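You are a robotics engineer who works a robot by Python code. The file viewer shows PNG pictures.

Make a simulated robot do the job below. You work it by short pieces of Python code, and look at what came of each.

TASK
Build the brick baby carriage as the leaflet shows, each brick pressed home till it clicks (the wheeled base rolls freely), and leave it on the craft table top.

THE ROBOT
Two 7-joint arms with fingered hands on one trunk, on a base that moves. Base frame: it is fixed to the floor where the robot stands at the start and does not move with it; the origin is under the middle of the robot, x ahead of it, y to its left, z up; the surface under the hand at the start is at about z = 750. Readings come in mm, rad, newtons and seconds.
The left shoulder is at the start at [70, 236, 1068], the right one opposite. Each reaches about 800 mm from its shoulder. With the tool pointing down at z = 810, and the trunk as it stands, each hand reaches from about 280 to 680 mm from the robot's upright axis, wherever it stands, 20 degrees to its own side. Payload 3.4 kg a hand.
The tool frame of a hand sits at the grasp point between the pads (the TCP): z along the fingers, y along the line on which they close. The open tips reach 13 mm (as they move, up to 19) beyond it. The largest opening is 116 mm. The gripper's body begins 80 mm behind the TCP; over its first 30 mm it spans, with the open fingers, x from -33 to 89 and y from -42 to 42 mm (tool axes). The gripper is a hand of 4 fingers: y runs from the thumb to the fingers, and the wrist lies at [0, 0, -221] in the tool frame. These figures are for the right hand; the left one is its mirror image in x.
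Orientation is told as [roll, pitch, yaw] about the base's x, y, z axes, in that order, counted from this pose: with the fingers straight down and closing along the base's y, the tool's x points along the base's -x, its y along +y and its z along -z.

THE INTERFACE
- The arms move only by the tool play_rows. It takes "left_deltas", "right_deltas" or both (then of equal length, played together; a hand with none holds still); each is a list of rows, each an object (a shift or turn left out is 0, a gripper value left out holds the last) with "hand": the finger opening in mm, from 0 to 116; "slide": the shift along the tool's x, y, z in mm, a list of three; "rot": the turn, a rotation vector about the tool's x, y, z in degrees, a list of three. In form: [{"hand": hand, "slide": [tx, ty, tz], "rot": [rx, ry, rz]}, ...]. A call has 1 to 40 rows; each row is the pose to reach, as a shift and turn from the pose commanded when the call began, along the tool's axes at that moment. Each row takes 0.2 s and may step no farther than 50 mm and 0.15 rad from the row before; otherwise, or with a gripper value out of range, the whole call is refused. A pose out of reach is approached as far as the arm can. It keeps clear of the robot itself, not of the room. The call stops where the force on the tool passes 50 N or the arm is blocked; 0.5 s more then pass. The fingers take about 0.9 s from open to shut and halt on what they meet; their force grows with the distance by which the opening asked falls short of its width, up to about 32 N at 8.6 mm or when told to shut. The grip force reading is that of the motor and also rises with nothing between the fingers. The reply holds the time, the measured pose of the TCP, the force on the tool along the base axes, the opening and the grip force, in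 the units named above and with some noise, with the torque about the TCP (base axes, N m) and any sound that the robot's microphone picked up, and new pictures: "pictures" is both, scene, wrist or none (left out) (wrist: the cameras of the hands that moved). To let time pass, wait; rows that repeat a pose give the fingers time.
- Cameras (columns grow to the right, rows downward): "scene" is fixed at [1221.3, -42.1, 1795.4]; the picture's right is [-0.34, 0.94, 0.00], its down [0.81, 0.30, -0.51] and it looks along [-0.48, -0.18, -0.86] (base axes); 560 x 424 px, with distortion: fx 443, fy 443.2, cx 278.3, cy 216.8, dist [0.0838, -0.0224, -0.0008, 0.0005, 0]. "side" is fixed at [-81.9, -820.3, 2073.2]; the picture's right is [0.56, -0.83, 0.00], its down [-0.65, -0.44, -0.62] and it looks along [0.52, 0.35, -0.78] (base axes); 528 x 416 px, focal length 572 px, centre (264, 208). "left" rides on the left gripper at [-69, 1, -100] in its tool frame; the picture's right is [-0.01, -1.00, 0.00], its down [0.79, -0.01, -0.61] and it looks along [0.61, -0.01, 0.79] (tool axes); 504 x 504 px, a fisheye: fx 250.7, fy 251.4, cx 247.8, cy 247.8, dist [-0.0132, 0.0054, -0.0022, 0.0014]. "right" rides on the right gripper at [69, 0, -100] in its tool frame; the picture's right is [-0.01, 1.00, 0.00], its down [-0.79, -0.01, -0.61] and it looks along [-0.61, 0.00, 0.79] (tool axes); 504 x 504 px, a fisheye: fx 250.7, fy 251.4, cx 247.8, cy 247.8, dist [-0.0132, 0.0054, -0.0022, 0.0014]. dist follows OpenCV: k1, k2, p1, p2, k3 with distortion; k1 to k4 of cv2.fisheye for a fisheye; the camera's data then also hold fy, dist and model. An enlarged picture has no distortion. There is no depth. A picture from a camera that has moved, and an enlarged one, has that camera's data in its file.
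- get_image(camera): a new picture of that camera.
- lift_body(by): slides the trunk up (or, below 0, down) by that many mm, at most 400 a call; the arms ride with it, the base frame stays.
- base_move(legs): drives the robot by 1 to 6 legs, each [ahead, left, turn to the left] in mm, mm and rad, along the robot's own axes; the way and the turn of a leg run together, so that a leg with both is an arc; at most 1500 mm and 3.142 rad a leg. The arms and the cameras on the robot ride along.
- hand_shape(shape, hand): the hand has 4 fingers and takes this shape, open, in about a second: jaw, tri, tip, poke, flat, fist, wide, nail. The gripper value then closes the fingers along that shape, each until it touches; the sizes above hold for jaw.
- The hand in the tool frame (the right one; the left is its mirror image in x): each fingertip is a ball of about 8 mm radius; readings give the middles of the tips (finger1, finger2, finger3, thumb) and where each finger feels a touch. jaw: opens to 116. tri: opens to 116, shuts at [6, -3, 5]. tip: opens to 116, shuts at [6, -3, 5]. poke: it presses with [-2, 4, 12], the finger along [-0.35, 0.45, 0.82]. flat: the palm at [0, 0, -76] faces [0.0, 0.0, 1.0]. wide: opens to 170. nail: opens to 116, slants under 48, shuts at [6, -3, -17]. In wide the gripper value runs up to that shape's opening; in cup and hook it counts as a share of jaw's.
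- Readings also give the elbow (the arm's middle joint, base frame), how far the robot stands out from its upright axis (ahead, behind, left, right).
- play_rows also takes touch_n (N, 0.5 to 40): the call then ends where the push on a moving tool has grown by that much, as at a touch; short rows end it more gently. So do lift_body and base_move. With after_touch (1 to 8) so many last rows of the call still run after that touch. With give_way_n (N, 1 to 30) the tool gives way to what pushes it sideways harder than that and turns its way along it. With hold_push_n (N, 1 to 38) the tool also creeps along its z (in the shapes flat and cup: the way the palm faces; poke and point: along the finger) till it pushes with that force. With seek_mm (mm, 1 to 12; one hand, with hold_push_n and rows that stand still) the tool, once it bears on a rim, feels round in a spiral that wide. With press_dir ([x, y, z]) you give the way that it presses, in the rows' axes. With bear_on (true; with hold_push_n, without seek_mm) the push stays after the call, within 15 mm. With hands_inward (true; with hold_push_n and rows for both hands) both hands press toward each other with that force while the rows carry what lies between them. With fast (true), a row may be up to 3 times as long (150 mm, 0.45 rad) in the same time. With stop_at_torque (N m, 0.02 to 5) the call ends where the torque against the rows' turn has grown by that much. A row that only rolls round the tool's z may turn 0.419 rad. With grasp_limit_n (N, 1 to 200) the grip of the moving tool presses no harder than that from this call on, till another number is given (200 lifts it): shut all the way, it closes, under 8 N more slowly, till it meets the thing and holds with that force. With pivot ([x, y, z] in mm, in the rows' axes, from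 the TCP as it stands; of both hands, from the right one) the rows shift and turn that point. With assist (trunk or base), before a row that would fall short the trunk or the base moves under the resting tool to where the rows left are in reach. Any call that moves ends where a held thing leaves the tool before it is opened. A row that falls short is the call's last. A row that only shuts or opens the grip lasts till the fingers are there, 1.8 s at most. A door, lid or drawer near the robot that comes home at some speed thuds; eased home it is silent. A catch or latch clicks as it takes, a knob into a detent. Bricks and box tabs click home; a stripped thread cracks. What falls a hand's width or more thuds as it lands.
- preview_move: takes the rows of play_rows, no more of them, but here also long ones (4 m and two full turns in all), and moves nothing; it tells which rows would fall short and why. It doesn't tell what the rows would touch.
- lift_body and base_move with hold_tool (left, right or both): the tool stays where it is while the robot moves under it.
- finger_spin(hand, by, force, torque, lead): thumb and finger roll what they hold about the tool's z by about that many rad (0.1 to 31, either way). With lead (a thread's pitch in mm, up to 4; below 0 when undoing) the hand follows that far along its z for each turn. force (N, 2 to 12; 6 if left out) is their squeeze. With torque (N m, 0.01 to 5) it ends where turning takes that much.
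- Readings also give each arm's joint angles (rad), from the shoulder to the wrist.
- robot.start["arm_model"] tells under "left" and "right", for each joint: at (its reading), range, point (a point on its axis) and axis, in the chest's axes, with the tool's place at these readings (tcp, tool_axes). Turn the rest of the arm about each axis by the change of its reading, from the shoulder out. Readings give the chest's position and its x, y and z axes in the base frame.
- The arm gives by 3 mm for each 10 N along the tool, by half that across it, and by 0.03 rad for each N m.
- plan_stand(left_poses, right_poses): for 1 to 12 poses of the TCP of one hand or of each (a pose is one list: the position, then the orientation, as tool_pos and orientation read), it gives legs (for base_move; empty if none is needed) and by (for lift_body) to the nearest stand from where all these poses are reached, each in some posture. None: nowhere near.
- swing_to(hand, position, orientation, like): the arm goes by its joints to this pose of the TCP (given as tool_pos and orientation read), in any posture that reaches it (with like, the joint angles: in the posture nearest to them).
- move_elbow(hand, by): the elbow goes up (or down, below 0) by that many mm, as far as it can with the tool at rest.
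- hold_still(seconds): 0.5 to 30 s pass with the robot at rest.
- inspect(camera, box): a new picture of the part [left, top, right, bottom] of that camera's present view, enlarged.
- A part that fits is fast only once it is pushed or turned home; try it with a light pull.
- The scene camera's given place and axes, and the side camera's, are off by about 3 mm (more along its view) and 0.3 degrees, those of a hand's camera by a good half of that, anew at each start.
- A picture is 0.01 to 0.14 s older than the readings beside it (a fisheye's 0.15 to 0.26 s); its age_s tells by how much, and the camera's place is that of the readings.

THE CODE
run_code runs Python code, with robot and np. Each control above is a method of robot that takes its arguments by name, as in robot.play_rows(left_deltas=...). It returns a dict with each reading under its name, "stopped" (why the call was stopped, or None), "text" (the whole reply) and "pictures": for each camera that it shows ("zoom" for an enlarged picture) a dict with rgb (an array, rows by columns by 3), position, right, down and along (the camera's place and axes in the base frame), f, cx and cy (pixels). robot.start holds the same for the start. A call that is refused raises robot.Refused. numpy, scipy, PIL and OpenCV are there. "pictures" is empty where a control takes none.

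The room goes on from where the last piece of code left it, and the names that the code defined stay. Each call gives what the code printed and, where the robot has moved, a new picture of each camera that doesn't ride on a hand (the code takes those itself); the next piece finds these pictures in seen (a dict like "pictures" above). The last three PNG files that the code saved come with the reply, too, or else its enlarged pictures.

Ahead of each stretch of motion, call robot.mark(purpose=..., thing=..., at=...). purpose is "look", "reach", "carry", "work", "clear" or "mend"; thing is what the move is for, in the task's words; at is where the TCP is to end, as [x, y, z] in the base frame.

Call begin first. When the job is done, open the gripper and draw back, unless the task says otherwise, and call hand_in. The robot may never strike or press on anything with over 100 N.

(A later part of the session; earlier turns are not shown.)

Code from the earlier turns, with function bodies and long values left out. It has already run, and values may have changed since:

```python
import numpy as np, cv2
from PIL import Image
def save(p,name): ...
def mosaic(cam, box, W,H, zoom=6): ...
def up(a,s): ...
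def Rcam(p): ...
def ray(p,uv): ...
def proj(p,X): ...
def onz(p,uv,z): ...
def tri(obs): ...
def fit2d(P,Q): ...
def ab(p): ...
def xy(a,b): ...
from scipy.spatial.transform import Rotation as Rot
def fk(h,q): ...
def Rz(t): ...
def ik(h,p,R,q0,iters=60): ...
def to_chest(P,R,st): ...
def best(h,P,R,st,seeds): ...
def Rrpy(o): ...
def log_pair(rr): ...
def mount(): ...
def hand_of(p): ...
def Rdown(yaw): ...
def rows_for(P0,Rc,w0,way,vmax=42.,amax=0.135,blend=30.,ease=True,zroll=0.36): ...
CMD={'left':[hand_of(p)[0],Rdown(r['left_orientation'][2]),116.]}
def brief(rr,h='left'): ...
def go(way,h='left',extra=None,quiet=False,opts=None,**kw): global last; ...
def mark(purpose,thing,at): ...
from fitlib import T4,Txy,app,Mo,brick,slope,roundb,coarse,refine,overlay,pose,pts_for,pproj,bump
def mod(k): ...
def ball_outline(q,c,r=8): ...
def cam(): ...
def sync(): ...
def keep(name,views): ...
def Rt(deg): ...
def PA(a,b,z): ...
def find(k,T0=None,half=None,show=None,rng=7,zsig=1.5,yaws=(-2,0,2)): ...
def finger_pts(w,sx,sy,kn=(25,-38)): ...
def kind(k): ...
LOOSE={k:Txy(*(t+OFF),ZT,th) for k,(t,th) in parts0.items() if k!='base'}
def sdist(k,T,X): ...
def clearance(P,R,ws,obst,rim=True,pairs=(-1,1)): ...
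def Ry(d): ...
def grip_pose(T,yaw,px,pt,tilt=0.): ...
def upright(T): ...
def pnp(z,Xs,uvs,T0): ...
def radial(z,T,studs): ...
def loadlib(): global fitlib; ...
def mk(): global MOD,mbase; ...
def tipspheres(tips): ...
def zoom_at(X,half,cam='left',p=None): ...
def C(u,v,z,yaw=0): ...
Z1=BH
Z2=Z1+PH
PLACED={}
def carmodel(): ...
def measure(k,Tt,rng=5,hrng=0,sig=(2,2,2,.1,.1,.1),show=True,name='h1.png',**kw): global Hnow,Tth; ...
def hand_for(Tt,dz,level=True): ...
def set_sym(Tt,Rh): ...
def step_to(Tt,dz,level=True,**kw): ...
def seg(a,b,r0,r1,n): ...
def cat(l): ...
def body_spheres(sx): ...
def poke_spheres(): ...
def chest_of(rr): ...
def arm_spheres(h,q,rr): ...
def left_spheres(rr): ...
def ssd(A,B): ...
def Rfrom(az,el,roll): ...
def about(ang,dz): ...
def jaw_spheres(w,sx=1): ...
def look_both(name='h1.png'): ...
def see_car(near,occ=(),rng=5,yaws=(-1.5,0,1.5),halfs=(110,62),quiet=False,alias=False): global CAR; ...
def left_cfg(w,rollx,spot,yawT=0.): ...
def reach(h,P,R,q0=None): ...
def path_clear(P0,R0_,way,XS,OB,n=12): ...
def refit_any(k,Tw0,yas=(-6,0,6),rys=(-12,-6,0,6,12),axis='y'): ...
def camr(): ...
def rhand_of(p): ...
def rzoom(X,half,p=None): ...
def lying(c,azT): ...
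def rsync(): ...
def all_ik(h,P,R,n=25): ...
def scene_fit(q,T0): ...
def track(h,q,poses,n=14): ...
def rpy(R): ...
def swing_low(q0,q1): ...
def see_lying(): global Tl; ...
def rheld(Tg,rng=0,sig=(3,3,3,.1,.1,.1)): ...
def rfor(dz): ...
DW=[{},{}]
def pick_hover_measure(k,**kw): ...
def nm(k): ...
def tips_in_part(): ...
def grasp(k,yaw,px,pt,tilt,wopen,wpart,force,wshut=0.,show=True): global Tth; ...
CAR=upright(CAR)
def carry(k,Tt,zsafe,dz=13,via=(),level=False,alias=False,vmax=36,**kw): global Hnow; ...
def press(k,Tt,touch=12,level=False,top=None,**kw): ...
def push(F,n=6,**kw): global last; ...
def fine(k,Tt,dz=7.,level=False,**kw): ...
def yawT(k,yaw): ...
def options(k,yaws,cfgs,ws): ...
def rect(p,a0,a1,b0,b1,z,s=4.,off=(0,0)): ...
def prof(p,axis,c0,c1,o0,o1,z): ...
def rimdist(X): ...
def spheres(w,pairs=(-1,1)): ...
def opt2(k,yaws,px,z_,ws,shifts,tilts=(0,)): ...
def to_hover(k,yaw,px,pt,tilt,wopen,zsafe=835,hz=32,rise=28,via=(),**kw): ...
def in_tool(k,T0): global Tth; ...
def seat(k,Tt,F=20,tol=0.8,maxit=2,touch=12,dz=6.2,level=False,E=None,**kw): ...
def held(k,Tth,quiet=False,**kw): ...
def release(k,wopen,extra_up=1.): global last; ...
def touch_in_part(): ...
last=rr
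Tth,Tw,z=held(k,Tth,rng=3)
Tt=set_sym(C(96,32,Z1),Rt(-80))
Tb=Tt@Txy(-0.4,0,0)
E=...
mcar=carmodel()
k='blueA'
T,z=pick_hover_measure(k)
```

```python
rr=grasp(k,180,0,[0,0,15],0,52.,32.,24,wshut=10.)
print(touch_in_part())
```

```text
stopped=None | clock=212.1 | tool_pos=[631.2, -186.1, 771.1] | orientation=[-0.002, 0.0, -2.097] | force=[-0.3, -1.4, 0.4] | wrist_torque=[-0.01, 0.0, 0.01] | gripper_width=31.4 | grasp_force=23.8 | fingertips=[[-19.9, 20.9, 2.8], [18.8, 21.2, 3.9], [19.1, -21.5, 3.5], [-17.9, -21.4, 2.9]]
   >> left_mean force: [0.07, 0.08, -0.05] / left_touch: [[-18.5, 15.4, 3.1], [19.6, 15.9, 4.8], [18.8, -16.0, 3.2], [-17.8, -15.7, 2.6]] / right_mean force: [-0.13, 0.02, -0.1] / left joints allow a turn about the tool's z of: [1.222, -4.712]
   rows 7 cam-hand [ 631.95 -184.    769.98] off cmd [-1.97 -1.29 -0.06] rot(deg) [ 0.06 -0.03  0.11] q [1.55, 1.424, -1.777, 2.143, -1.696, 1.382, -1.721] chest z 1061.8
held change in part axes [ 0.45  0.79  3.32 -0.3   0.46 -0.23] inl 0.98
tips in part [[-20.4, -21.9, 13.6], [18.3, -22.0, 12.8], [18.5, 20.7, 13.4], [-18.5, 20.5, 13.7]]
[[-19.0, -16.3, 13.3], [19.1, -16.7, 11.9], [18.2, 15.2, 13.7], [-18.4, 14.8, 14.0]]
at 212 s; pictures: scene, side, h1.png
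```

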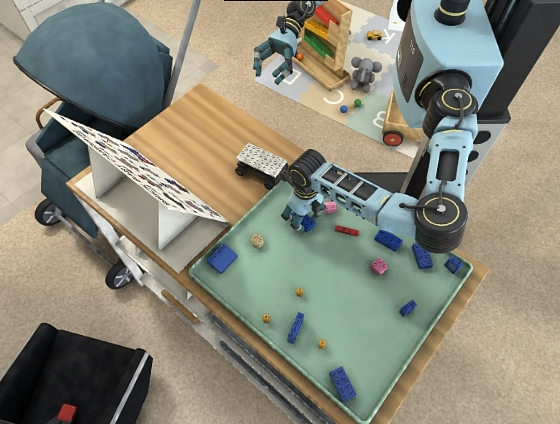

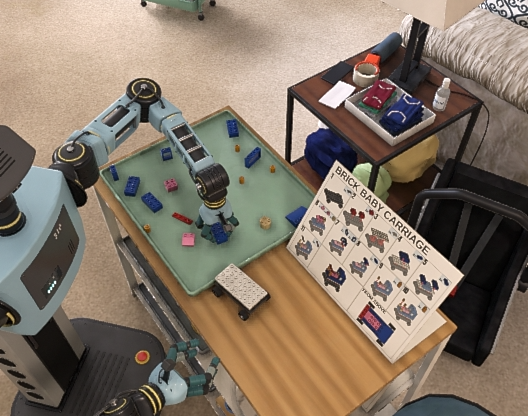

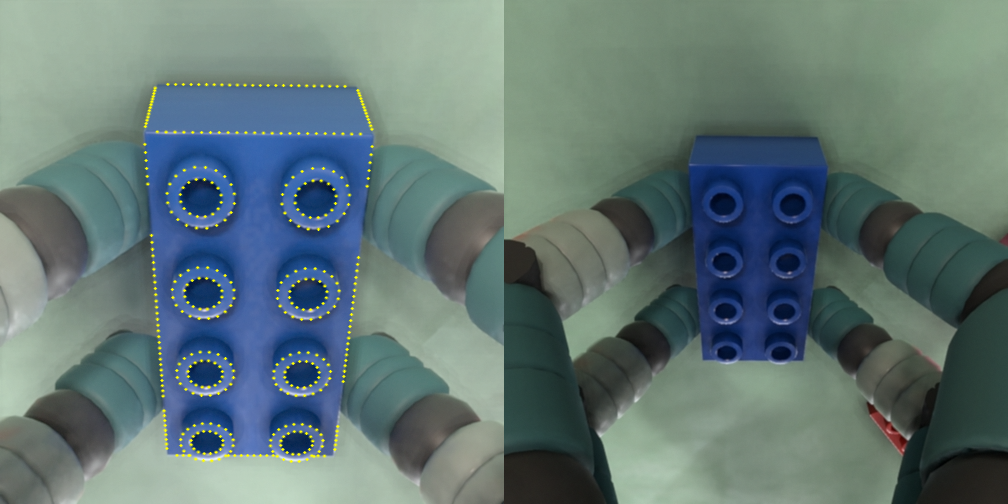

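```python
def half_sym(Tt,Rh):
    return min([Tt,Tt@Txy(0,0,0,np.pi)],key=lambda T:Rot.from_matrix((CAR@T@np.linalg.inv(Tth))[:3,:3]@Rh.T).magnitude())
Tt=half_sym(C(64,16,Z2),Rt(-80)); print(pose(CAR@Tt), pose(Tt))
E=carry(k,Tt,zsafe=828,dz=13,level=True)
```

```text
[ 520.65 -353.38  805.08   -0.1     0.41   80.02] [  0.  -16.   57.6   0.    0.    0. ]
stopped=None | clock=214.2 | tool_pos=[520.2, -355.9, 837.3] | orientation=[-0.002, 0.003, -1.741] | force=[-0.4, 0.4, 0.2] | wrist_torque=[-0.02, -0.04, -0.01] | gripper_width=31.4 | grasp_force=24.4 | fingertips=[[-19.9, 20.9, 2.8], [18.8, 21.2, 3.9], [19.1, -21.5, 3.5], [-17.9, -21.4, 2.9]]
   >> left_mean force: [-0.21, -0.67, -0.42] / left_touch: [[-19.2, 16.8, 3.1], [18.5, 15.9, 4.2], [19.2, -15.6, 2.8], [-17.3, -16.3, 3.4]] / right_mean force: [0.05, -0.11, 0.01] / left joints allow a turn about the tool's z of: [1.745, -4.189]
   rows 10 cam-hand [ 518.91 -353.39  835.76] off cmd [-2.5   0.49  1.01] rot(deg) [ 0.21 -0.16 -0.12] q [1.679, 0.695, -1.71, 1.644, -1.491, 1.496, -1.155] chest z 1059.8
held change in part axes [ 0.05 -0.06  0.14  0.48  0.04  0.07] inl 0.91
car [ 506.36 -351.42  744.68   -0.03    0.42   79.69] moved [-0.12 -1.47 -2.78] inl [0.85] n 861 sd [0.25 0.08 0.13]
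ERR part vs place (x,y,z,rx,ry,rz) [ 0.33  4.01 16.94  0.28 -0.21  0.28]
at 214 s; pictures: scene, side, h1.png
```

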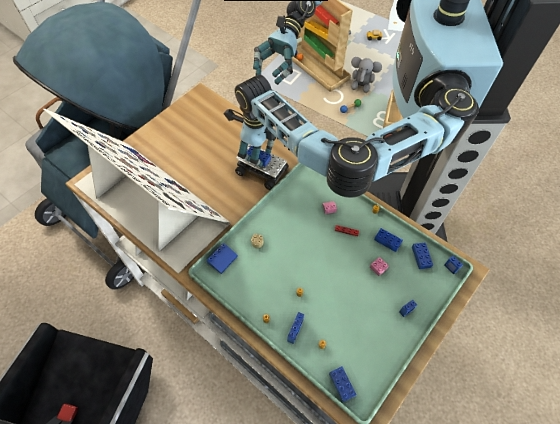

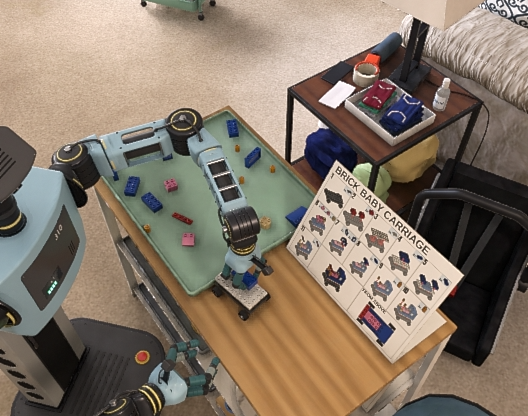

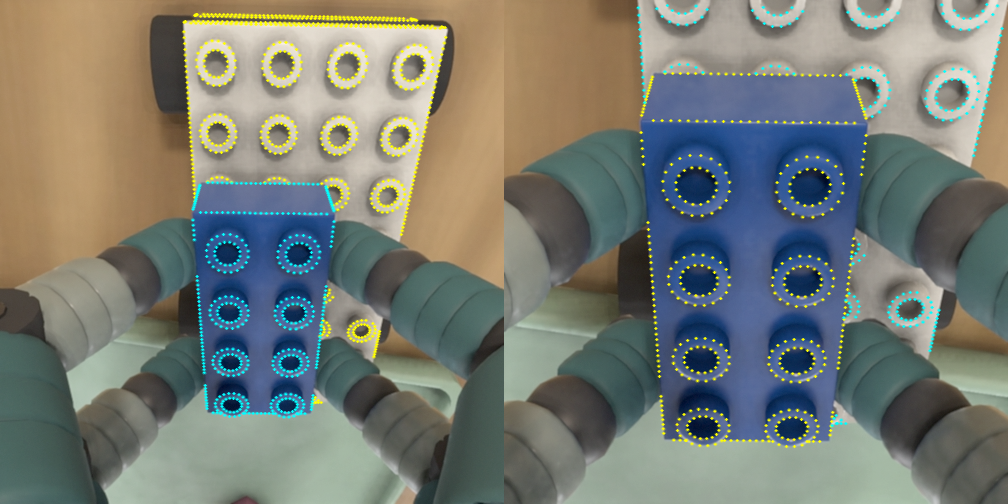

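```python
ck=seat(k,Tt,F=28,dz=7,level=True)
```

```text
held change in part axes [-0.08  0.01  0.13 -0.01 -0.02  0.02] inl 0.95
car [ 507.79 -348.57  747.64    0.13    0.24   79.63] moved [ 3.03 -0.9   2.99] inl [0.88] n 968 sd [0.17 0.07 0.08]
ERR part vs place (x,y,z,rx,ry,rz) [-2.09 -0.19  6.16 -0.09  0.58  0.29]
held change in part axes [ 0.03  0.04 -0.02  0.03 -0.04 -0.03] inl 0.94
car [ 506.9  -347.95  746.47    0.11    0.09   79.54] moved [ 0.46  0.98 -1.17] inl [0.9] n 700 sd [0.2  0.15 0.11]
ERR part vs place (x,y,z,rx,ry,rz) [-0.22 -0.93  6.46  0.06  0.16 -0.12]
stopped=stopped in row 7 (left hand): the force on the tool changed by as much as was asked; the commanded pose now lies on the row's line, as far along as the tool got | clock=218.1 | tool_pos=[523.7, -355.9, 825.8] | orientation=[0.005, 0.009, -1.745] | force=[-1.0, 0.6, 2.0] | wrist_torque=[-0.04, -0.01, 0.0] | gripper_width=31.5 | grasp_force=24.0 | fingertips=[[-19.5, 19.1, 4.0], [18.8, 21.2, 3.9], [19.2, -20.4, 2.5], [-17.9, -21.4, 2.9]]
   >> left_touch: [[-19.1, 16.1, 2.9], [19.3, 15.8, 4.4], [18.7, -15.7, 2.2], [-18.0, -16.2, 3.2]] / left joints allow a turn about the tool's z of: [1.745, -4.189] / stopped in row 7 (left hand): the force on the tool changed by as much as was asked; the commanded pose now lies on the row's line, as far along as the tool got
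   rows 8 cam-hand [ 523.25 -352.96  824.55] off cmd [-0.14 -1.49  9.07] rot(deg) [ 0.22 -0.21  0.29] q [1.658, 0.696, -1.719, 1.637, -1.511, 1.48, -1.168] chest z 1060.2
stopped=None | clock=219.7 | tool_pos=[523.4, -355.5, 823.8] | orientation=[0.004, 0.003, -1.743] | force=[1.5, 0.2, 28.9] | wrist_torque=[0.21, 0.12, 0.04] | gripper_width=31.9 | grasp_force=24.3 | fingertips=[[-19.1, 21.5, 2.2], [18.8, 21.2, 3.9], [19.2, -20.4, 2.5], [-18.0, -20.4, 3.2]]
   >> left_mean force: [0.87, -0.38, 19.45] / left_touch: [[-19.1, 16.2, 3.9], [18.5, 16.3, 3.9], [18.3, -17.3, 5.8], [-18.0, -15.7, 3.9]] / right_mean force: [-0.12, 0.0, 0.15] / left joints allow a turn about the tool's z of: [1.745, -4.189]
held change in part axes [ 0.04 -0.36  0.95  0.39  0.14 -0.07] inl 0.95
car [ 504.87 -350.87  747.56    0.36    0.02   79.74] moved [-3.24  1.47  1.07] inl [0.95] n 690 sd [0.18 0.14 0.1 ]
ERR part vs place (x,y,z,rx,ry,rz) [ 0.44 -0.03  1.87  0.09  0.24  0.06]
tips in part [[-19.6, -21.9, 13.3], [18.3, -21.4, 12.0], [18.5, 20.2, 13.0], [-18.7, 20.0, 11.9]] no click
at 220 s; pictures: scene, side, h1.png
```

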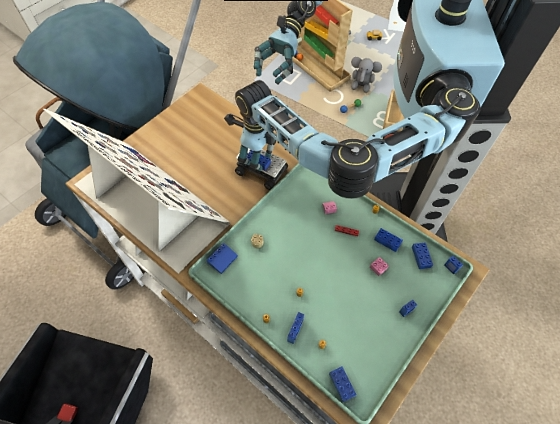

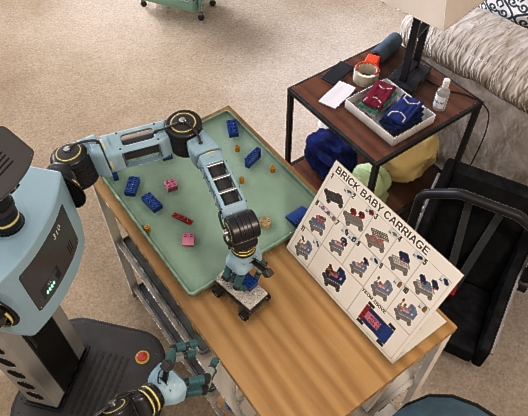

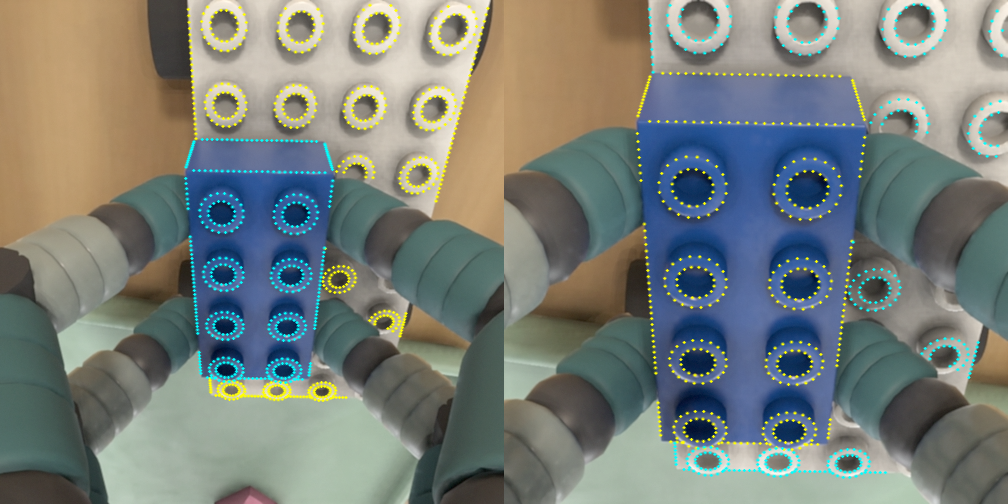

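```python
mark('work',nm(k),hand_for(Tt,0,True)[0])
rr=push(38,n=5)
E=measure(k,Tt,rng=2.5,yaws=(0,),hrng=2); print(tips_in_part().round(1).tolist(),touch_in_part())
```

```text
stopped=None | clock=221.3 | tool_pos=[522.2, -355.4, 822.8] | orientation=[-0.002, 0.003, -1.744] | force=[3.0, -1.2, 37.5] | wrist_torque=[0.24, 0.23, -0.03] | gripper_width=32.2 | grasp_force=23.3 | fingertips=[[-19.1, 21.5, 2.2], [18.5, 22.2, 4.8], [19.4, -19.2, 2.0], [-18.5, -18.9, 1.9]]
   >> left_mean force: [2.48, -0.47, 34.49] / left_touch: [[-19.1, 16.6, 2.9], [19.2, 17.7, 2.4], [21.1, -17.1, 5.1], [-18.7, -16.2, 4.5]] / right_mean force: [0.05, -0.01, 0.11] / left joints allow a turn about the tool's z of: [1.745, -4.189]
held change in part axes [-0.02 -0.64  0.25  0.74 -0.16 -0.07] inl 0.95
car [ 506.29 -351.36  746.47    0.2     0.05   79.7 ] moved [-0.22 -1.5  -1.08] inl [0.96] n 686 sd [0.18 0.14 0.1 ]
ERR part vs place (x,y,z,rx,ry,rz) [0.43 0.01 1.32 1.15 0.08 0.04]
[[-19.6, -21.1, 13.4], [18.1, -21.6, 11.1], [18.7, 19.8, 12.9], [-19.2, 19.3, 12.8]] [[-19.6, -16.2, 12.6], [18.7, -17.1, 13.4], [20.4, 17.7, 9.9], [-19.4, 16.6, 10.2]]
at 221 s; pictures: scene, side, h1.png
```

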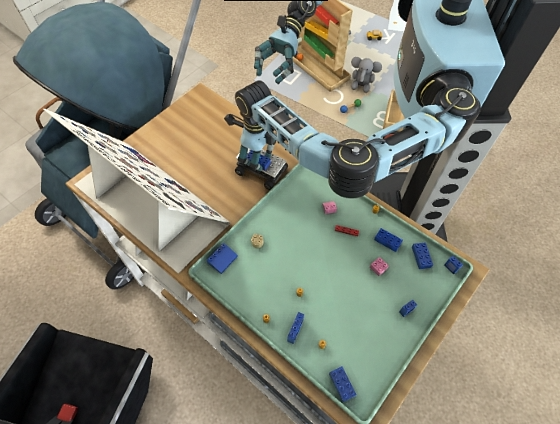

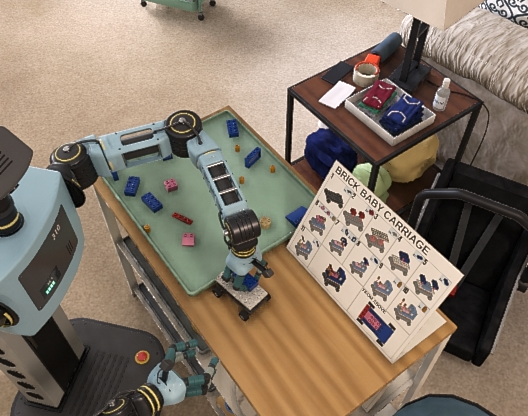

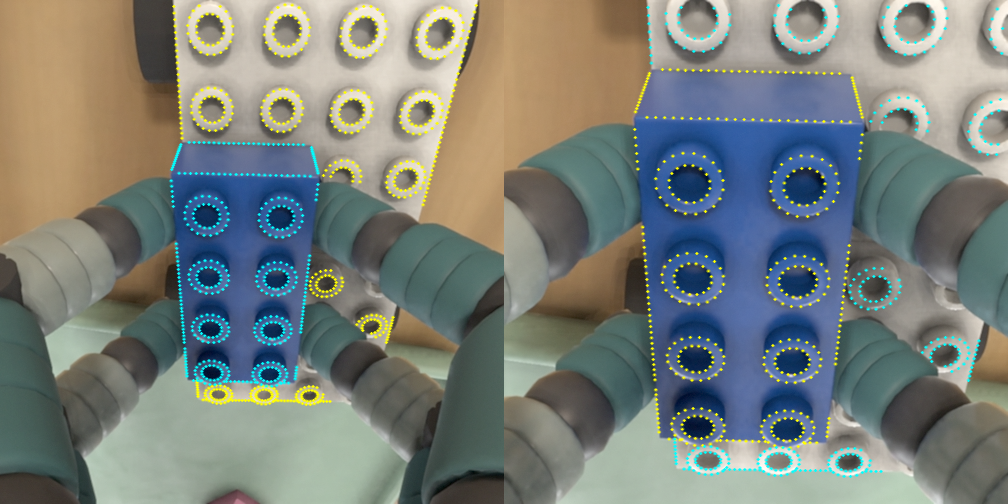

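```python
def toppress(k,Tt,F,ztop,wopen,off=(0,0),w=2.,R=None,n=6,clear=4.):
    """from the released grip: rise, shut, press on the part's top. off: tool origin in the part's axes"""
    global last
    P=CMD['left'][0].copy(); R=CMD['left'][1] if R is None else R
    W=CAR@Tt; top=app(W,[off[0],off[1],ztop+14.5]); hi=top+[0,0,clear]
    mark('work',nm(k),top-[0,0,2])
    rr=go([(np.r_[P[:2],hi[2]+1],R,wopen),(hi,R,w)],extra=[{}],opts=dict(vmax=14,blend=2),quiet=True)
    rr=go([(top-[0,0,8],R,None)],opts=dict(vmax=3,blend=0,ease=False),touch_n=12,quiet=True); ck='click' in rr['text']
    print('touch',rr['left_force'],rr['stopped'] is not None,ck)
    if not ck: rr=push(F,n=n); ck='click' in rr['text']
    print('CLICK' if ck else 'no click'); return ck
def check(k,Tt,name='h1.png'):
    """placed part against the carriage"""
    vs=see_car(app(CAR@Tt,[[0,0,6]]),occ=[(mod(k),CAR@Tt)],rng=3,yaws=(0,))
    T2,inf=refine(vs,mod(k),CAR@Tt,Tp=CAR@Tt,sig6=(2,2,2,.05,.05,.05)); print('part vs place',pose(np.linalg.inv(CAR@Tt)@T2),'inl',inf['inl'])
    Image.fromarray(np.hstack([overlay(v,[(mcar,CAR),(mod(k),T2)],s=1) for v in vs])).save(name)
release(k,44.)
ck=toppress(k,Tt,38,23.55,44.)
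check(k,Tt)
```

```text
released [1.5, -0.1, 8.8] 40.8 [None, None, [22.0, -25.1, 11.3], [-21.9, -26.0, 11.3]] []
touch [-2.4, 0.7, 3.7] True False
stopped=None | clock=228.1 | tool_pos=[521.8, -355.3, 841.7] | orientation=[0.006, -0.005, -1.743] | force=[-5.1, 0.5, 35.6] | wrist_torque=[-0.04, -0.03, 0.04] | gripper_width=2.0 | grasp_force=24.2 | fingertips=[[-19.3, 13.7, 6.0], [18.8, 0.6, -1.2], [18.9, -7.5, 3.2], [-18.4, -6.5, 3.6]]
   >> left_mean force: [-4.37, 0.71, 23.76] / left_touch: [[-17.7, 15.1, 15.0], -, -, [-18.3, -7.5, 13.3]] / right_mean force: [0.03, 0.25, 0.28] / left joints allow a turn about the tool's z of: [1.745, -4.189] / heard: click, pop
CLICK
car [ 508.33 -352.59  748.09    0.51   -0.87   78.8 ] moved [-0.85 -2.21  1.63] inl [0.85] n 943 sd [0.27 0.08 0.13]
part vs place [ 0.27 -0.19 -1.13  0.59  0.93 -0.12] inl 0.91
at 228 s; pictures: scene, side, h1.png
```

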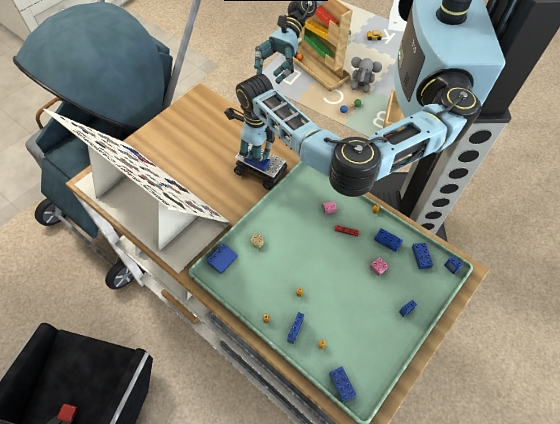

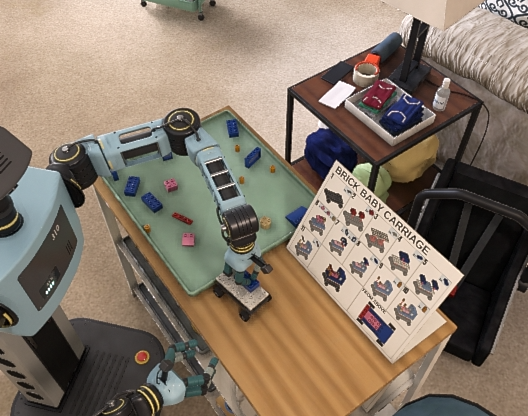

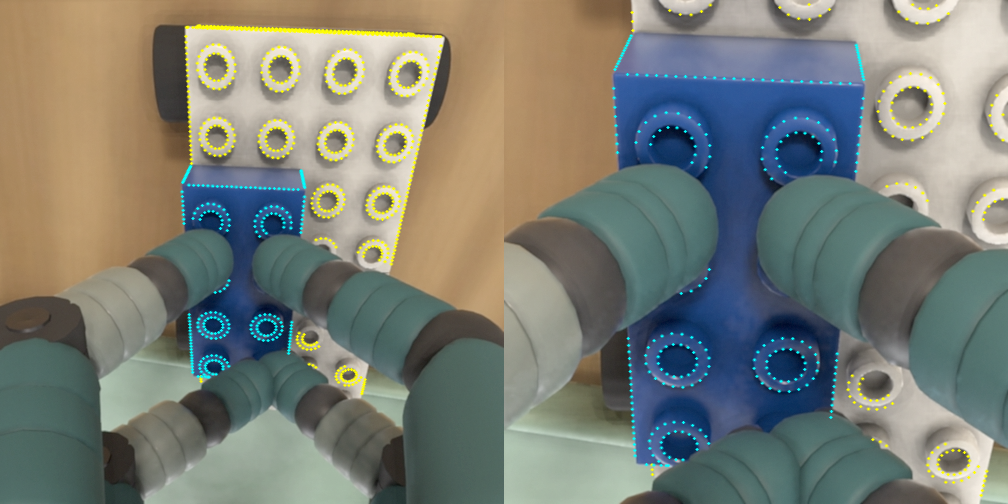

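```python
P,R=sync(); CMD['left'][2]=2.
mark('clear',nm(k),P+[0,0,30])
dz_=lambda h:[float(v) for v in R.T@np.array([0,0,h])]
rr=robot.play_rows(left_deltas=[dict(slide=dz_(6.)),dict(slide=dz_(14.)),dict(slide=dz_(26.),hand=30.),dict(slide=dz_(38.),hand=74.),dict(slide=dz_(38.)),dict(slide=dz_(38.))]); last=rr; brief(rr); sync(); CMD['left'][2]=74.
p=cam(); vs=[zoom_at(app(CAR,[[0,0,60]]),h_,p=p) for h_ in (120,)]
Image.fromarray(np.hstack([vs[0]['rgb'],overlay(vs[0],[(mcar,CAR),(mod(k),CAR@Tt)],s=1)])).save('h1.png')
```

```text
stopped=None | clock=229.6 | tool_pos=[525.8, -355.8, 864.0] | orientation=[0.003, 0.011, -1.746] | force=[0.9, 0.0, 0.2] | wrist_torque=[0.02, 0.01, 0.0] | gripper_width=74.2 | grasp_force=0.0 | fingertips=[[-19.1, 45.8, 4.7], [19.0, 45.0, 4.5], [18.5, -45.5, 5.2], [-17.9, -45.8, 3.9]]
   >> left_mean force: [0.21, -0.01, 0.42] / right_mean force: [-0.17, -0.19, 0.08] / left joints allow a turn about the tool's z of: [1.745, -4.189]
at 230 s; pictures: scene, side, h1.png
```

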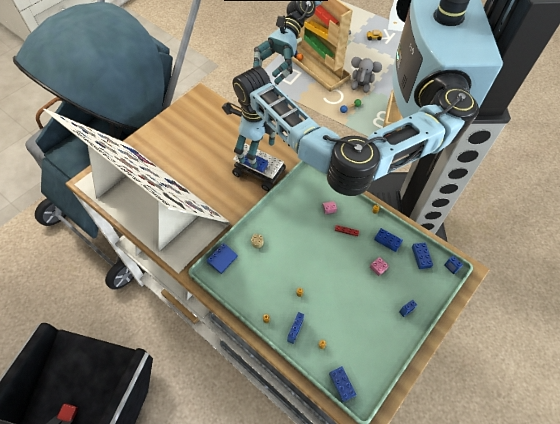

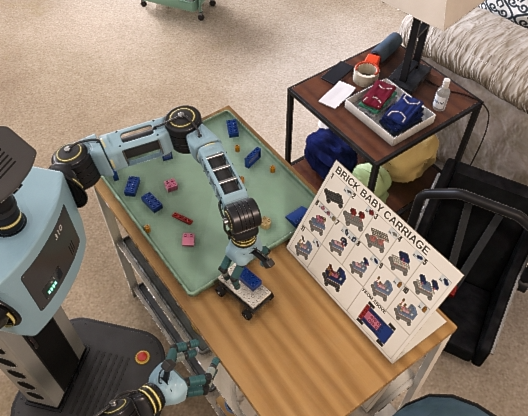

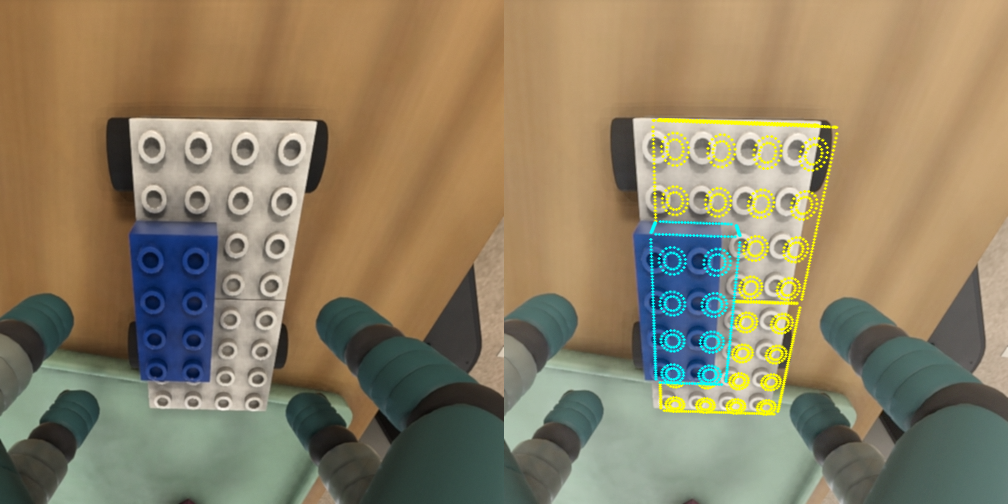

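```python
CAR=upright(CAR@Txy(0,-7,0))
vs=see_car(app(CAR,[[0,0,60]]),occ=[(mod(k),CAR@Tt)],rng=5,halfs=(120,80))
for kk,TT in (('wpN',PLACED['wpN']),('wpF',PLACED['wpF']),('blueA',Tt)):
    oc=[(mod('blueA'),CAR@Tt)] if kk!='blueA' else []
    T2,inf=refine(vs,mod(kk),CAR@TT,Tp=CAR@TT,sig6=(3,3,3,.1,.1,.1),occ=oc); print(kk,pose(np.linalg.inv(CAR@TT)@T2),inf['inl'],inf['sd'])
Image.fromarray(np.hstack([overlay(v,[(mcar,CAR),(mod(k),CAR@Tt)],s=1) for v in vs])).save('h1.png')
pr=camr(); print(proj(pr,app(CAR,[[0,0,40]])))
zs=zoom_at(app(CAR,[[0,0,40]]),42,cam='side'); zc=zoom_at(app(CAR,[[0,0,40]]),45,cam='scene')
Image.fromarray(pr['rgb']).save('h2.png')
Image.fromarray(np.hstack([zs['rgb'][:416],zc['rgb'][:416]])).save('h3.png')
```

```text
car [ 512.35 -355.2   747.82    1.5     0.     79.92] moved [-1.77  2.55 -0.21] inl [0.93] n 2202 sd [0.14 0.09 0.08]
wpN [-0.15 -0.03  0.26  0.03  0.56 -0.09] 0.99 [0.05 0.05 0.14 0.2  0.29 0.06]
wpF [ 0.18  0.06 -0.27  0.09 -0.18  0.  ] 0.93 [0.04 0.19 0.26 0.21 0.18 0.1 ]
blueA [ 0.31 -0.28 -0.48 -0.3   0.02 -0.22] 0.97 [0.1  0.09 0.14 0.15 0.26 0.07]
[[180.93 155.8 ]]
at 230 s; pictures: h1.png, h2.png, h3.png
```

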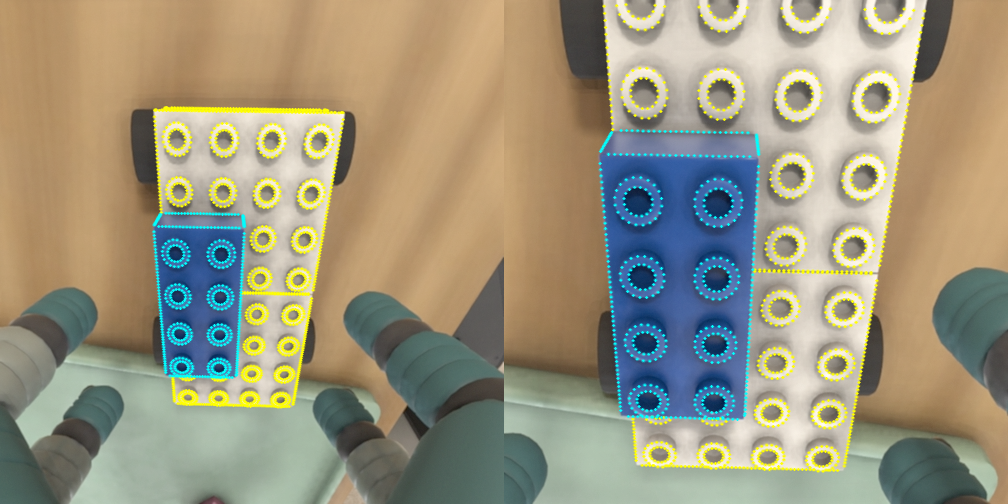

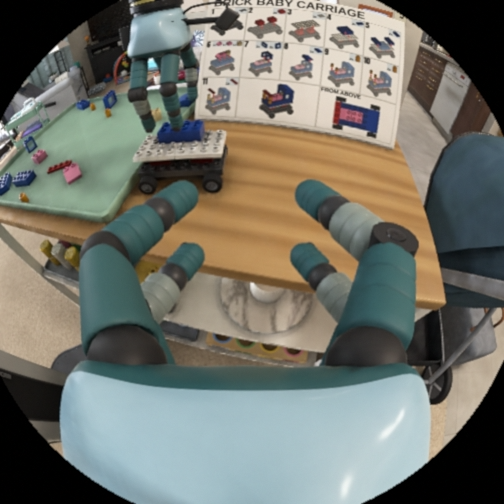

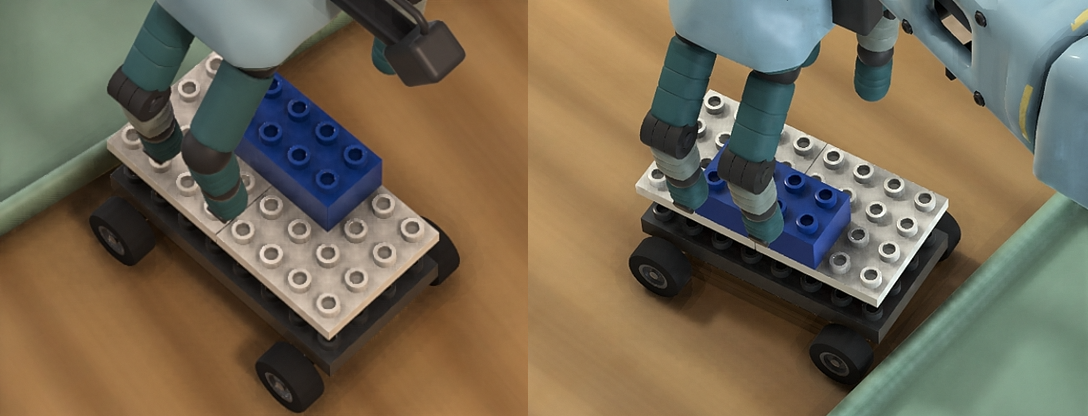

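```python
print(list(PLACED))
for kk,TT in (('wpN',PLACED['wpN']),('wpF',PLACED['wpF']),('blueA',Tt)):
    oc=[(mod('blueA'),CAR@Tt)] if kk!='blueA' else []
    T2,inf=refine(vs,mod(kk),CAR@TT,Tp=CAR@TT,sig6=(9,9,9,.3,.3,.3),occ=oc); print(kk,pose(T2@np.linalg.inv(TT)),inf['inl'],inf['sd'])
zr=robot.inspect(camera='right',box=[125,105,235,215])['pictures']['zoom']
Image.fromarray(zr['rgb']).resize((1008,1008),Image.LANCZOS).save('h2.png')
```

```text
['red1', 'red2', 'wpN', 'wpF']
wpN [ 512.28 -355.85  747.77    1.53    0.56   79.85] 0.99 [0.05 0.05 0.14 0.2  0.29 0.06]
wpF [ 512.27 -354.83  747.45    1.59   -0.18   79.91] 0.93 [0.04 0.19 0.26 0.21 0.18 0.1 ]
blueA [ 512.96 -354.95  747.24    1.2     0.02   79.7 ] 0.97 [0.1  0.09 0.14 0.15 0.26 0.07]
at 230 s; pictures: h2.png
```

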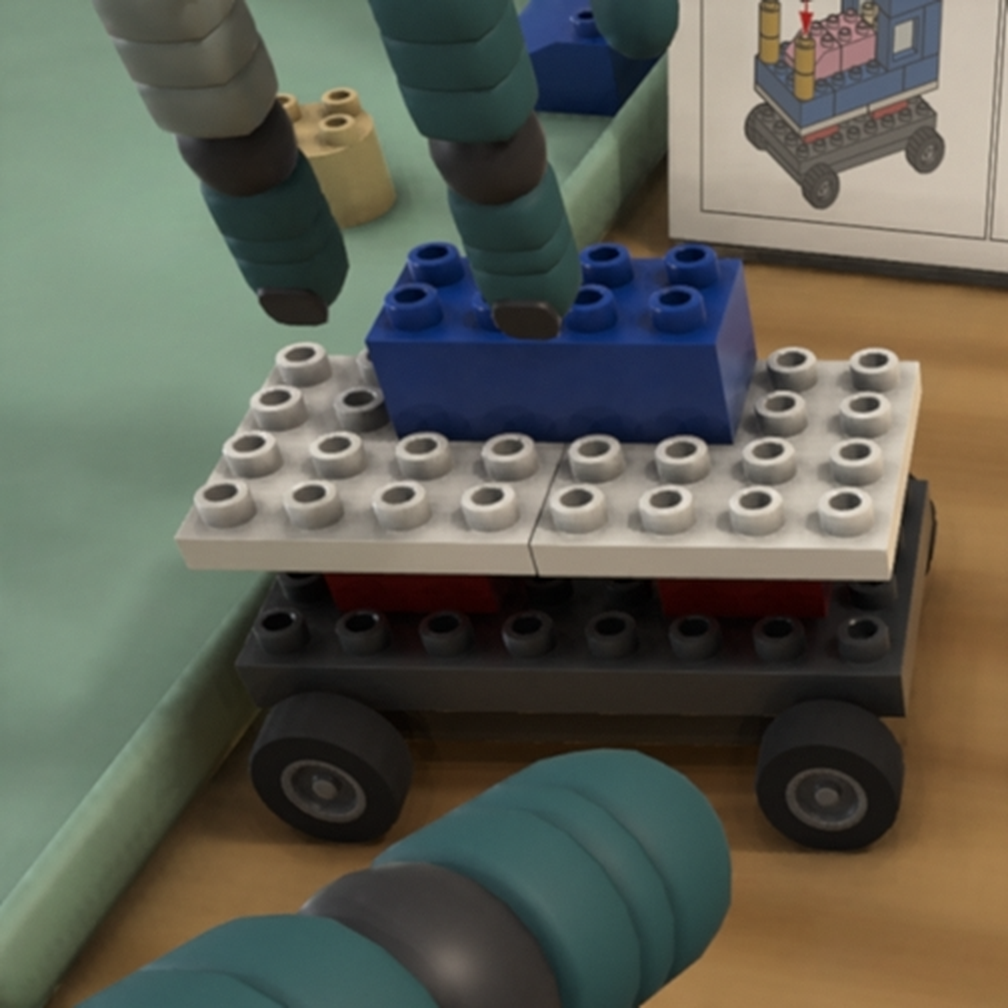

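```python
PLACED['blueA']=C(64,16,Z2); mcar=carmodel(); del LOOSE['blueA']
P,R=sync(); CU=upright(CAR)
RG=CU[:3,:3]@Rdown(np.radians(-90)); G=app(CAR@C(64,32,Z2),[0,0,18.9])
way=[(np.r_[G[:2],P[2]-2],RG,76.),(G+[0,0,24],RG,76.)]
print(robot.preview_move(left_deltas=rows_for(*CMD['left'],way,blend=8))['text'].split('\n')[0])
mark('mend','white plates',G)
rr=go(way,extra=DW,opts=dict(blend=8,amax=.14))
vs=see_car(app(CAR,[[0,0,60]]),rng=4,halfs=(130,85))
P,R=sync(); print(pose(np.linalg.inv(CAR@C(64,32,Z2))@T4(P,R)))
Image.fromarray(np.hstack([overlay(v,[(mcar,CAR)],s=1) for v in vs])).save('h1.png')
```

```text
every row is in reach
stopped=None | clock=232.9 | tool_pos=[516.5, -356.1, 851.5] | orientation=[0.0, 0.004, -0.173] | force=[0.0, -0.6, 0.2] | wrist_torque=[-0.02, 0.02, -0.02] | gripper_width=75.7 | grasp_force=0.0 | fingertips=[[-18.8, 45.9, 5.0], [19.0, 45.0, 4.5], [18.8, -46.6, 5.2], [-17.9, -45.8, 3.9]]
   >> left_mean force: [0.18, -0.05, -0.07] / right_mean force: [-0.04, 0.0, -0.18] / left joints allow a turn about the tool's z of: [3.316, -2.618]
   rows 15 cam-hand [ 512.26 -355.83  849.56] off cmd [-2.06 -0.29  1.27] rot(deg) [0.13 0.28 0.07] q [1.717, 0.686, -1.714, 1.646, -1.459, 1.51, 0.421] chest z 1057.8
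car [ 510.64 -357.76  748.44    1.38    0.14   79.8 ] moved [-2.83  1.25  0.59] inl [0.86] n 3644 sd [0.05 0.06 0.05]
[  1.94   1.19  43.53 179.78   1.09  90.18]
at 233 s; pictures: scene, side, h1.png
```

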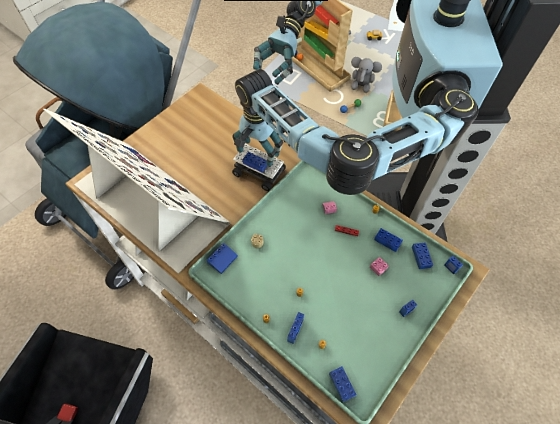

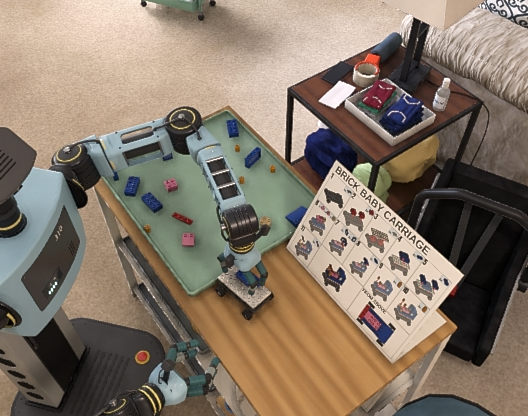

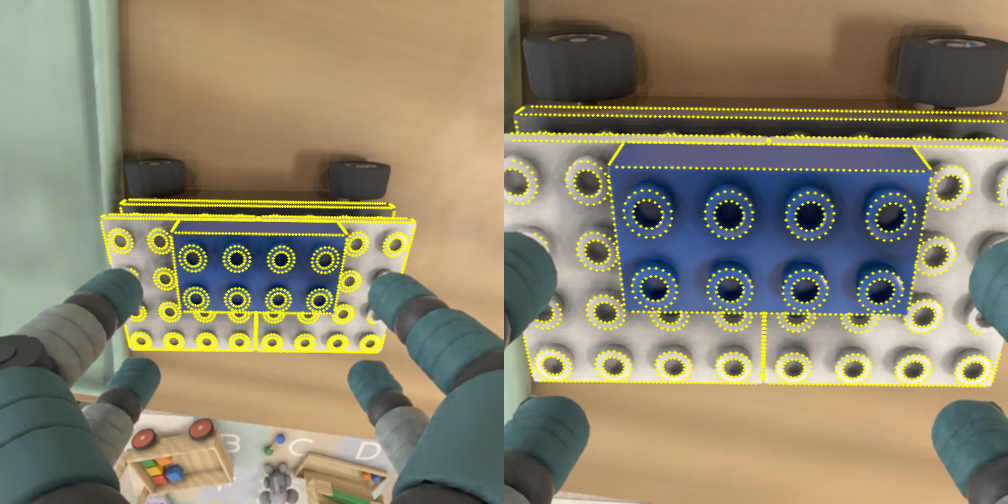

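```python
RG=upright(CAR)[:3,:3]@Rdown(np.radians(-90)); G=app(CAR@C(64,32,Z2),[0,0,14.5])
mark('mend','white plates',G)
rr=go([(G+[0,0,9],RG,74.)],opts=dict(vmax=12),quiet=True)
rr=go([(G-[0,0,6],RG,None)],opts=dict(vmax=3,blend=0,ease=False),touch_n=14)
rr=push(38,n=5)
vs=see_car(app(CAR,[[0,0,60]]),rng=2,yaws=(0,),halfs=(130,85))
P,R=sync(); print(pose(np.linalg.inv(CAR@C(64,32,Z2))@T4(P,R)))
Image.fromarray(np.hstack([overlay(v,[(mcar,CAR)],s=1) for v in vs])).save('h1.png')
```

```text
stopped=stopped in row 5 (left hand): the force on the tool changed by as much as was asked; the commanded pose now lies on the row's line, as far along as the tool got | clock=235.8 | tool_pos=[514.7, -360.3, 822.7] | orientation=[-0.003, -0.002, -0.183] | force=[-0.9, 0.1, 4.5] | wrist_torque=[0.05, 0.0, 0.01] | gripper_width=73.6 | grasp_force=0.1 | fingertips=[[-19.2, 44.7, 3.5], [18.6, 46.2, 4.4], [19.2, -45.0, 4.8], [-18.7, -44.2, 3.7]]
   >> left_touch: [[-19.5, 44.7, 10.9], [22.2, 43.2, 9.5], [21.8, -45.5, 11.1], [-22.5, -44.2, 10.4]] / left joints allow a turn about the tool's z of: [3.316, -2.618] / heard: click / stopped in row 5 (left hand): the force on the tool changed by as much as was asked; the commanded pose now lies on the row's line, as far along as the tool got
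   rows 5 cam-hand [ 513.97 -360.29  821.05] off cmd [ 1.58 -2.39  6.53] rot(deg) [-0.14 -0.02 -0.25] q [1.669, 0.674, -1.737, 1.634, -1.506, 1.459, 0.412] chest z 1057.6
stopped=None | clock=237.7 | tool_pos=[514.4, -360.8, 820.9] | orientation=[-0.005, -0.005, -0.181] | force=[2.8, -0.4, 35.9] | wrist_torque=[0.39, -0.09, 0.03] | gripper_width=72.1 | grasp_force=1.0 | fingertips=[[-18.8, 46.2, 4.3], [19.1, 44.8, 5.0], [19.3, -44.7, 4.5], [-18.7, -44.2, 3.7]]
   >> left_mean force: [2.11, -0.22, 27.64] / left_touch: [[-21.3, 44.2, 7.8], [21.7, 44.7, 8.5], [20.6, -43.9, 7.9], [-21.2, -44.3, 9.1]] / right_mean force: [0.15, -0.05, -0.19] / left joints allow a turn about the tool's z of: [3.316, -2.618]
car [ 511.46 -360.33  747.55    0.07   -0.06   79.96] moved [-2.38 -1.28 -0.87] inl [0.86] n 2917 sd [0.05 0.06 0.05]
[   0.69   -0.11   13.72 -179.79    0.35   89.64]
at 238 s; pictures: scene, side, h1.png
```

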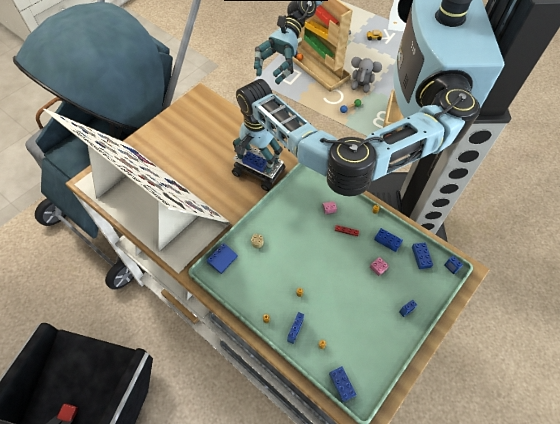

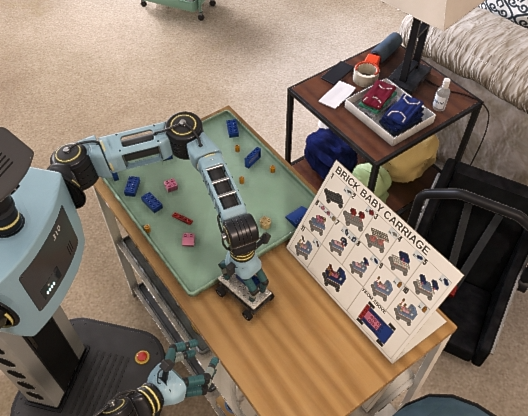

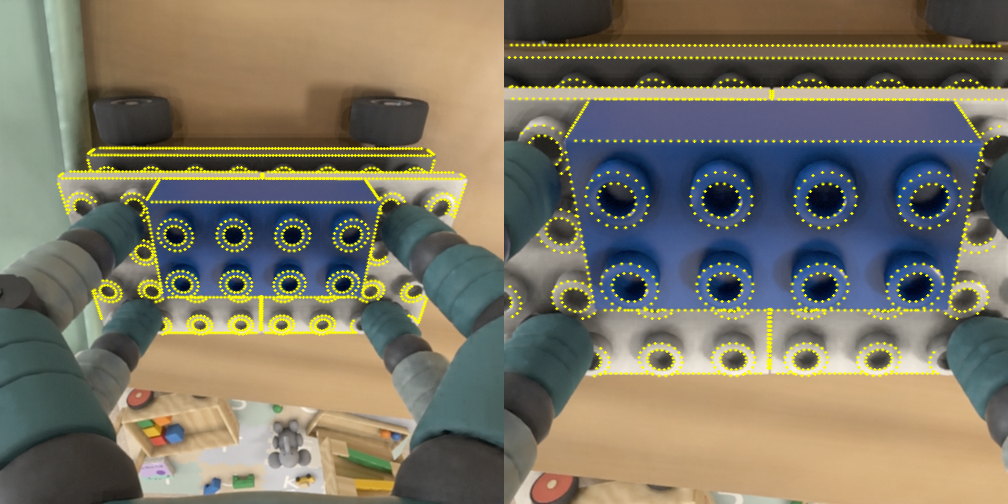

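```python
k='blueD'
opt2(k,(270,),-19,17.5,(84,64),(0,),(0,))
P,R=sync(); CMD['left'][0]=P-[0,0,0.28*36]; CMD['left'][2]=74.
G,RG=grip_pose(LOOSE[k],270,-19,[0,0,17.5],0); print(ab(G),reach('left',G,RG) if 'reach' in globals() else '')
way=[(P+[0,0,38],R,76.),(np.r_[G[:2],850],RG,84.),(G+[0,0,32],RG,84.)]
print(robot.preview_move(left_deltas=rows_for(*CMD['left'],way,blend=14))['text'])
```

```text
blueD yaw 270 table -25 t0 s0: 5.0 rim
[905.94 377.68] (array([ 1.68,  1.61, -1.95,  0.9 , -1.41,  1.36, -1.88]), np.float64(0.008907882326423413))
every row is in reach
left fingertips at the last pose, as now bent (base frame): [[1029.0, 61.0, 798.0], [1002.0, 88.0, 798.0], [938.0, 25.0, 799.0], [964.0, -2.0, 799.0]]
at 238 s; pictures: scene, side
```

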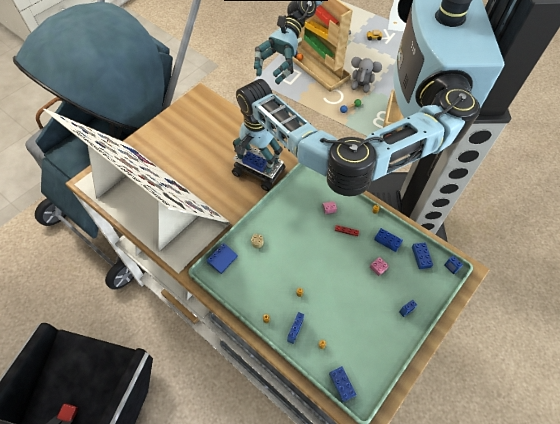

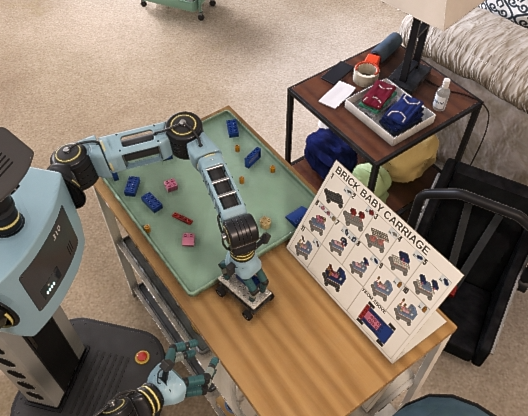

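```python
way=[(P+[0,0,46],R,76.),(np.r_[G[:2],845],RG,84.),(G+[0,0,30],RG,84.)]
mark('reach',nm(k),G)
rr=go(way,extra=DW,opts=dict(blend=14))
T,z=pick_hover_measure(k)
Image.fromarray(overlay(z,[(mod(k),T)],s=1)).save('h1.png')
opt2(k,(270,),-19,17.5,(82,64),(0,),(0,))
```

```text
stopped=None | clock=242.6 | tool_pos=[983.1, 43.0, 800.9] | orientation=[-0.003, 0.0, -0.787] | force=[-0.9, 0.3, 1.0] | wrist_torque=[0.04, -0.01, -0.01] | gripper_width=84.5 | grasp_force=0.0 | fingertips=[[-19.3, 49.7, 5.0], [18.3, 49.1, 4.5], [19.0, -48.6, 4.7], [-17.3, -48.6, 4.6]]
   >> left_mean force: [0.29, -0.12, -0.56] / right_mean force: [-0.03, -0.03, 0.0] / left joints allow a turn about the tool's z of: [1.047, -4.887]
   rows 20 cam-hand [979.61  44.2  798.47] off cmd [-1.02  2.57 -7.03] rot(deg) [0.04 0.16 0.37] q [1.597, 1.637, -1.733, 0.913, -1.487, 1.461, -1.874] chest z 1057.6
blueD [992.3   26.59 753.92  -0.06   0.01  44.29] inl 0.97 sd [0.07 0.06 0.14] shift [-1.63 -1.47  0.92]
blueD yaw 270 table -26 t0 s0: 6.6 rim
at 243 s; pictures: scene, side, h1.png
```

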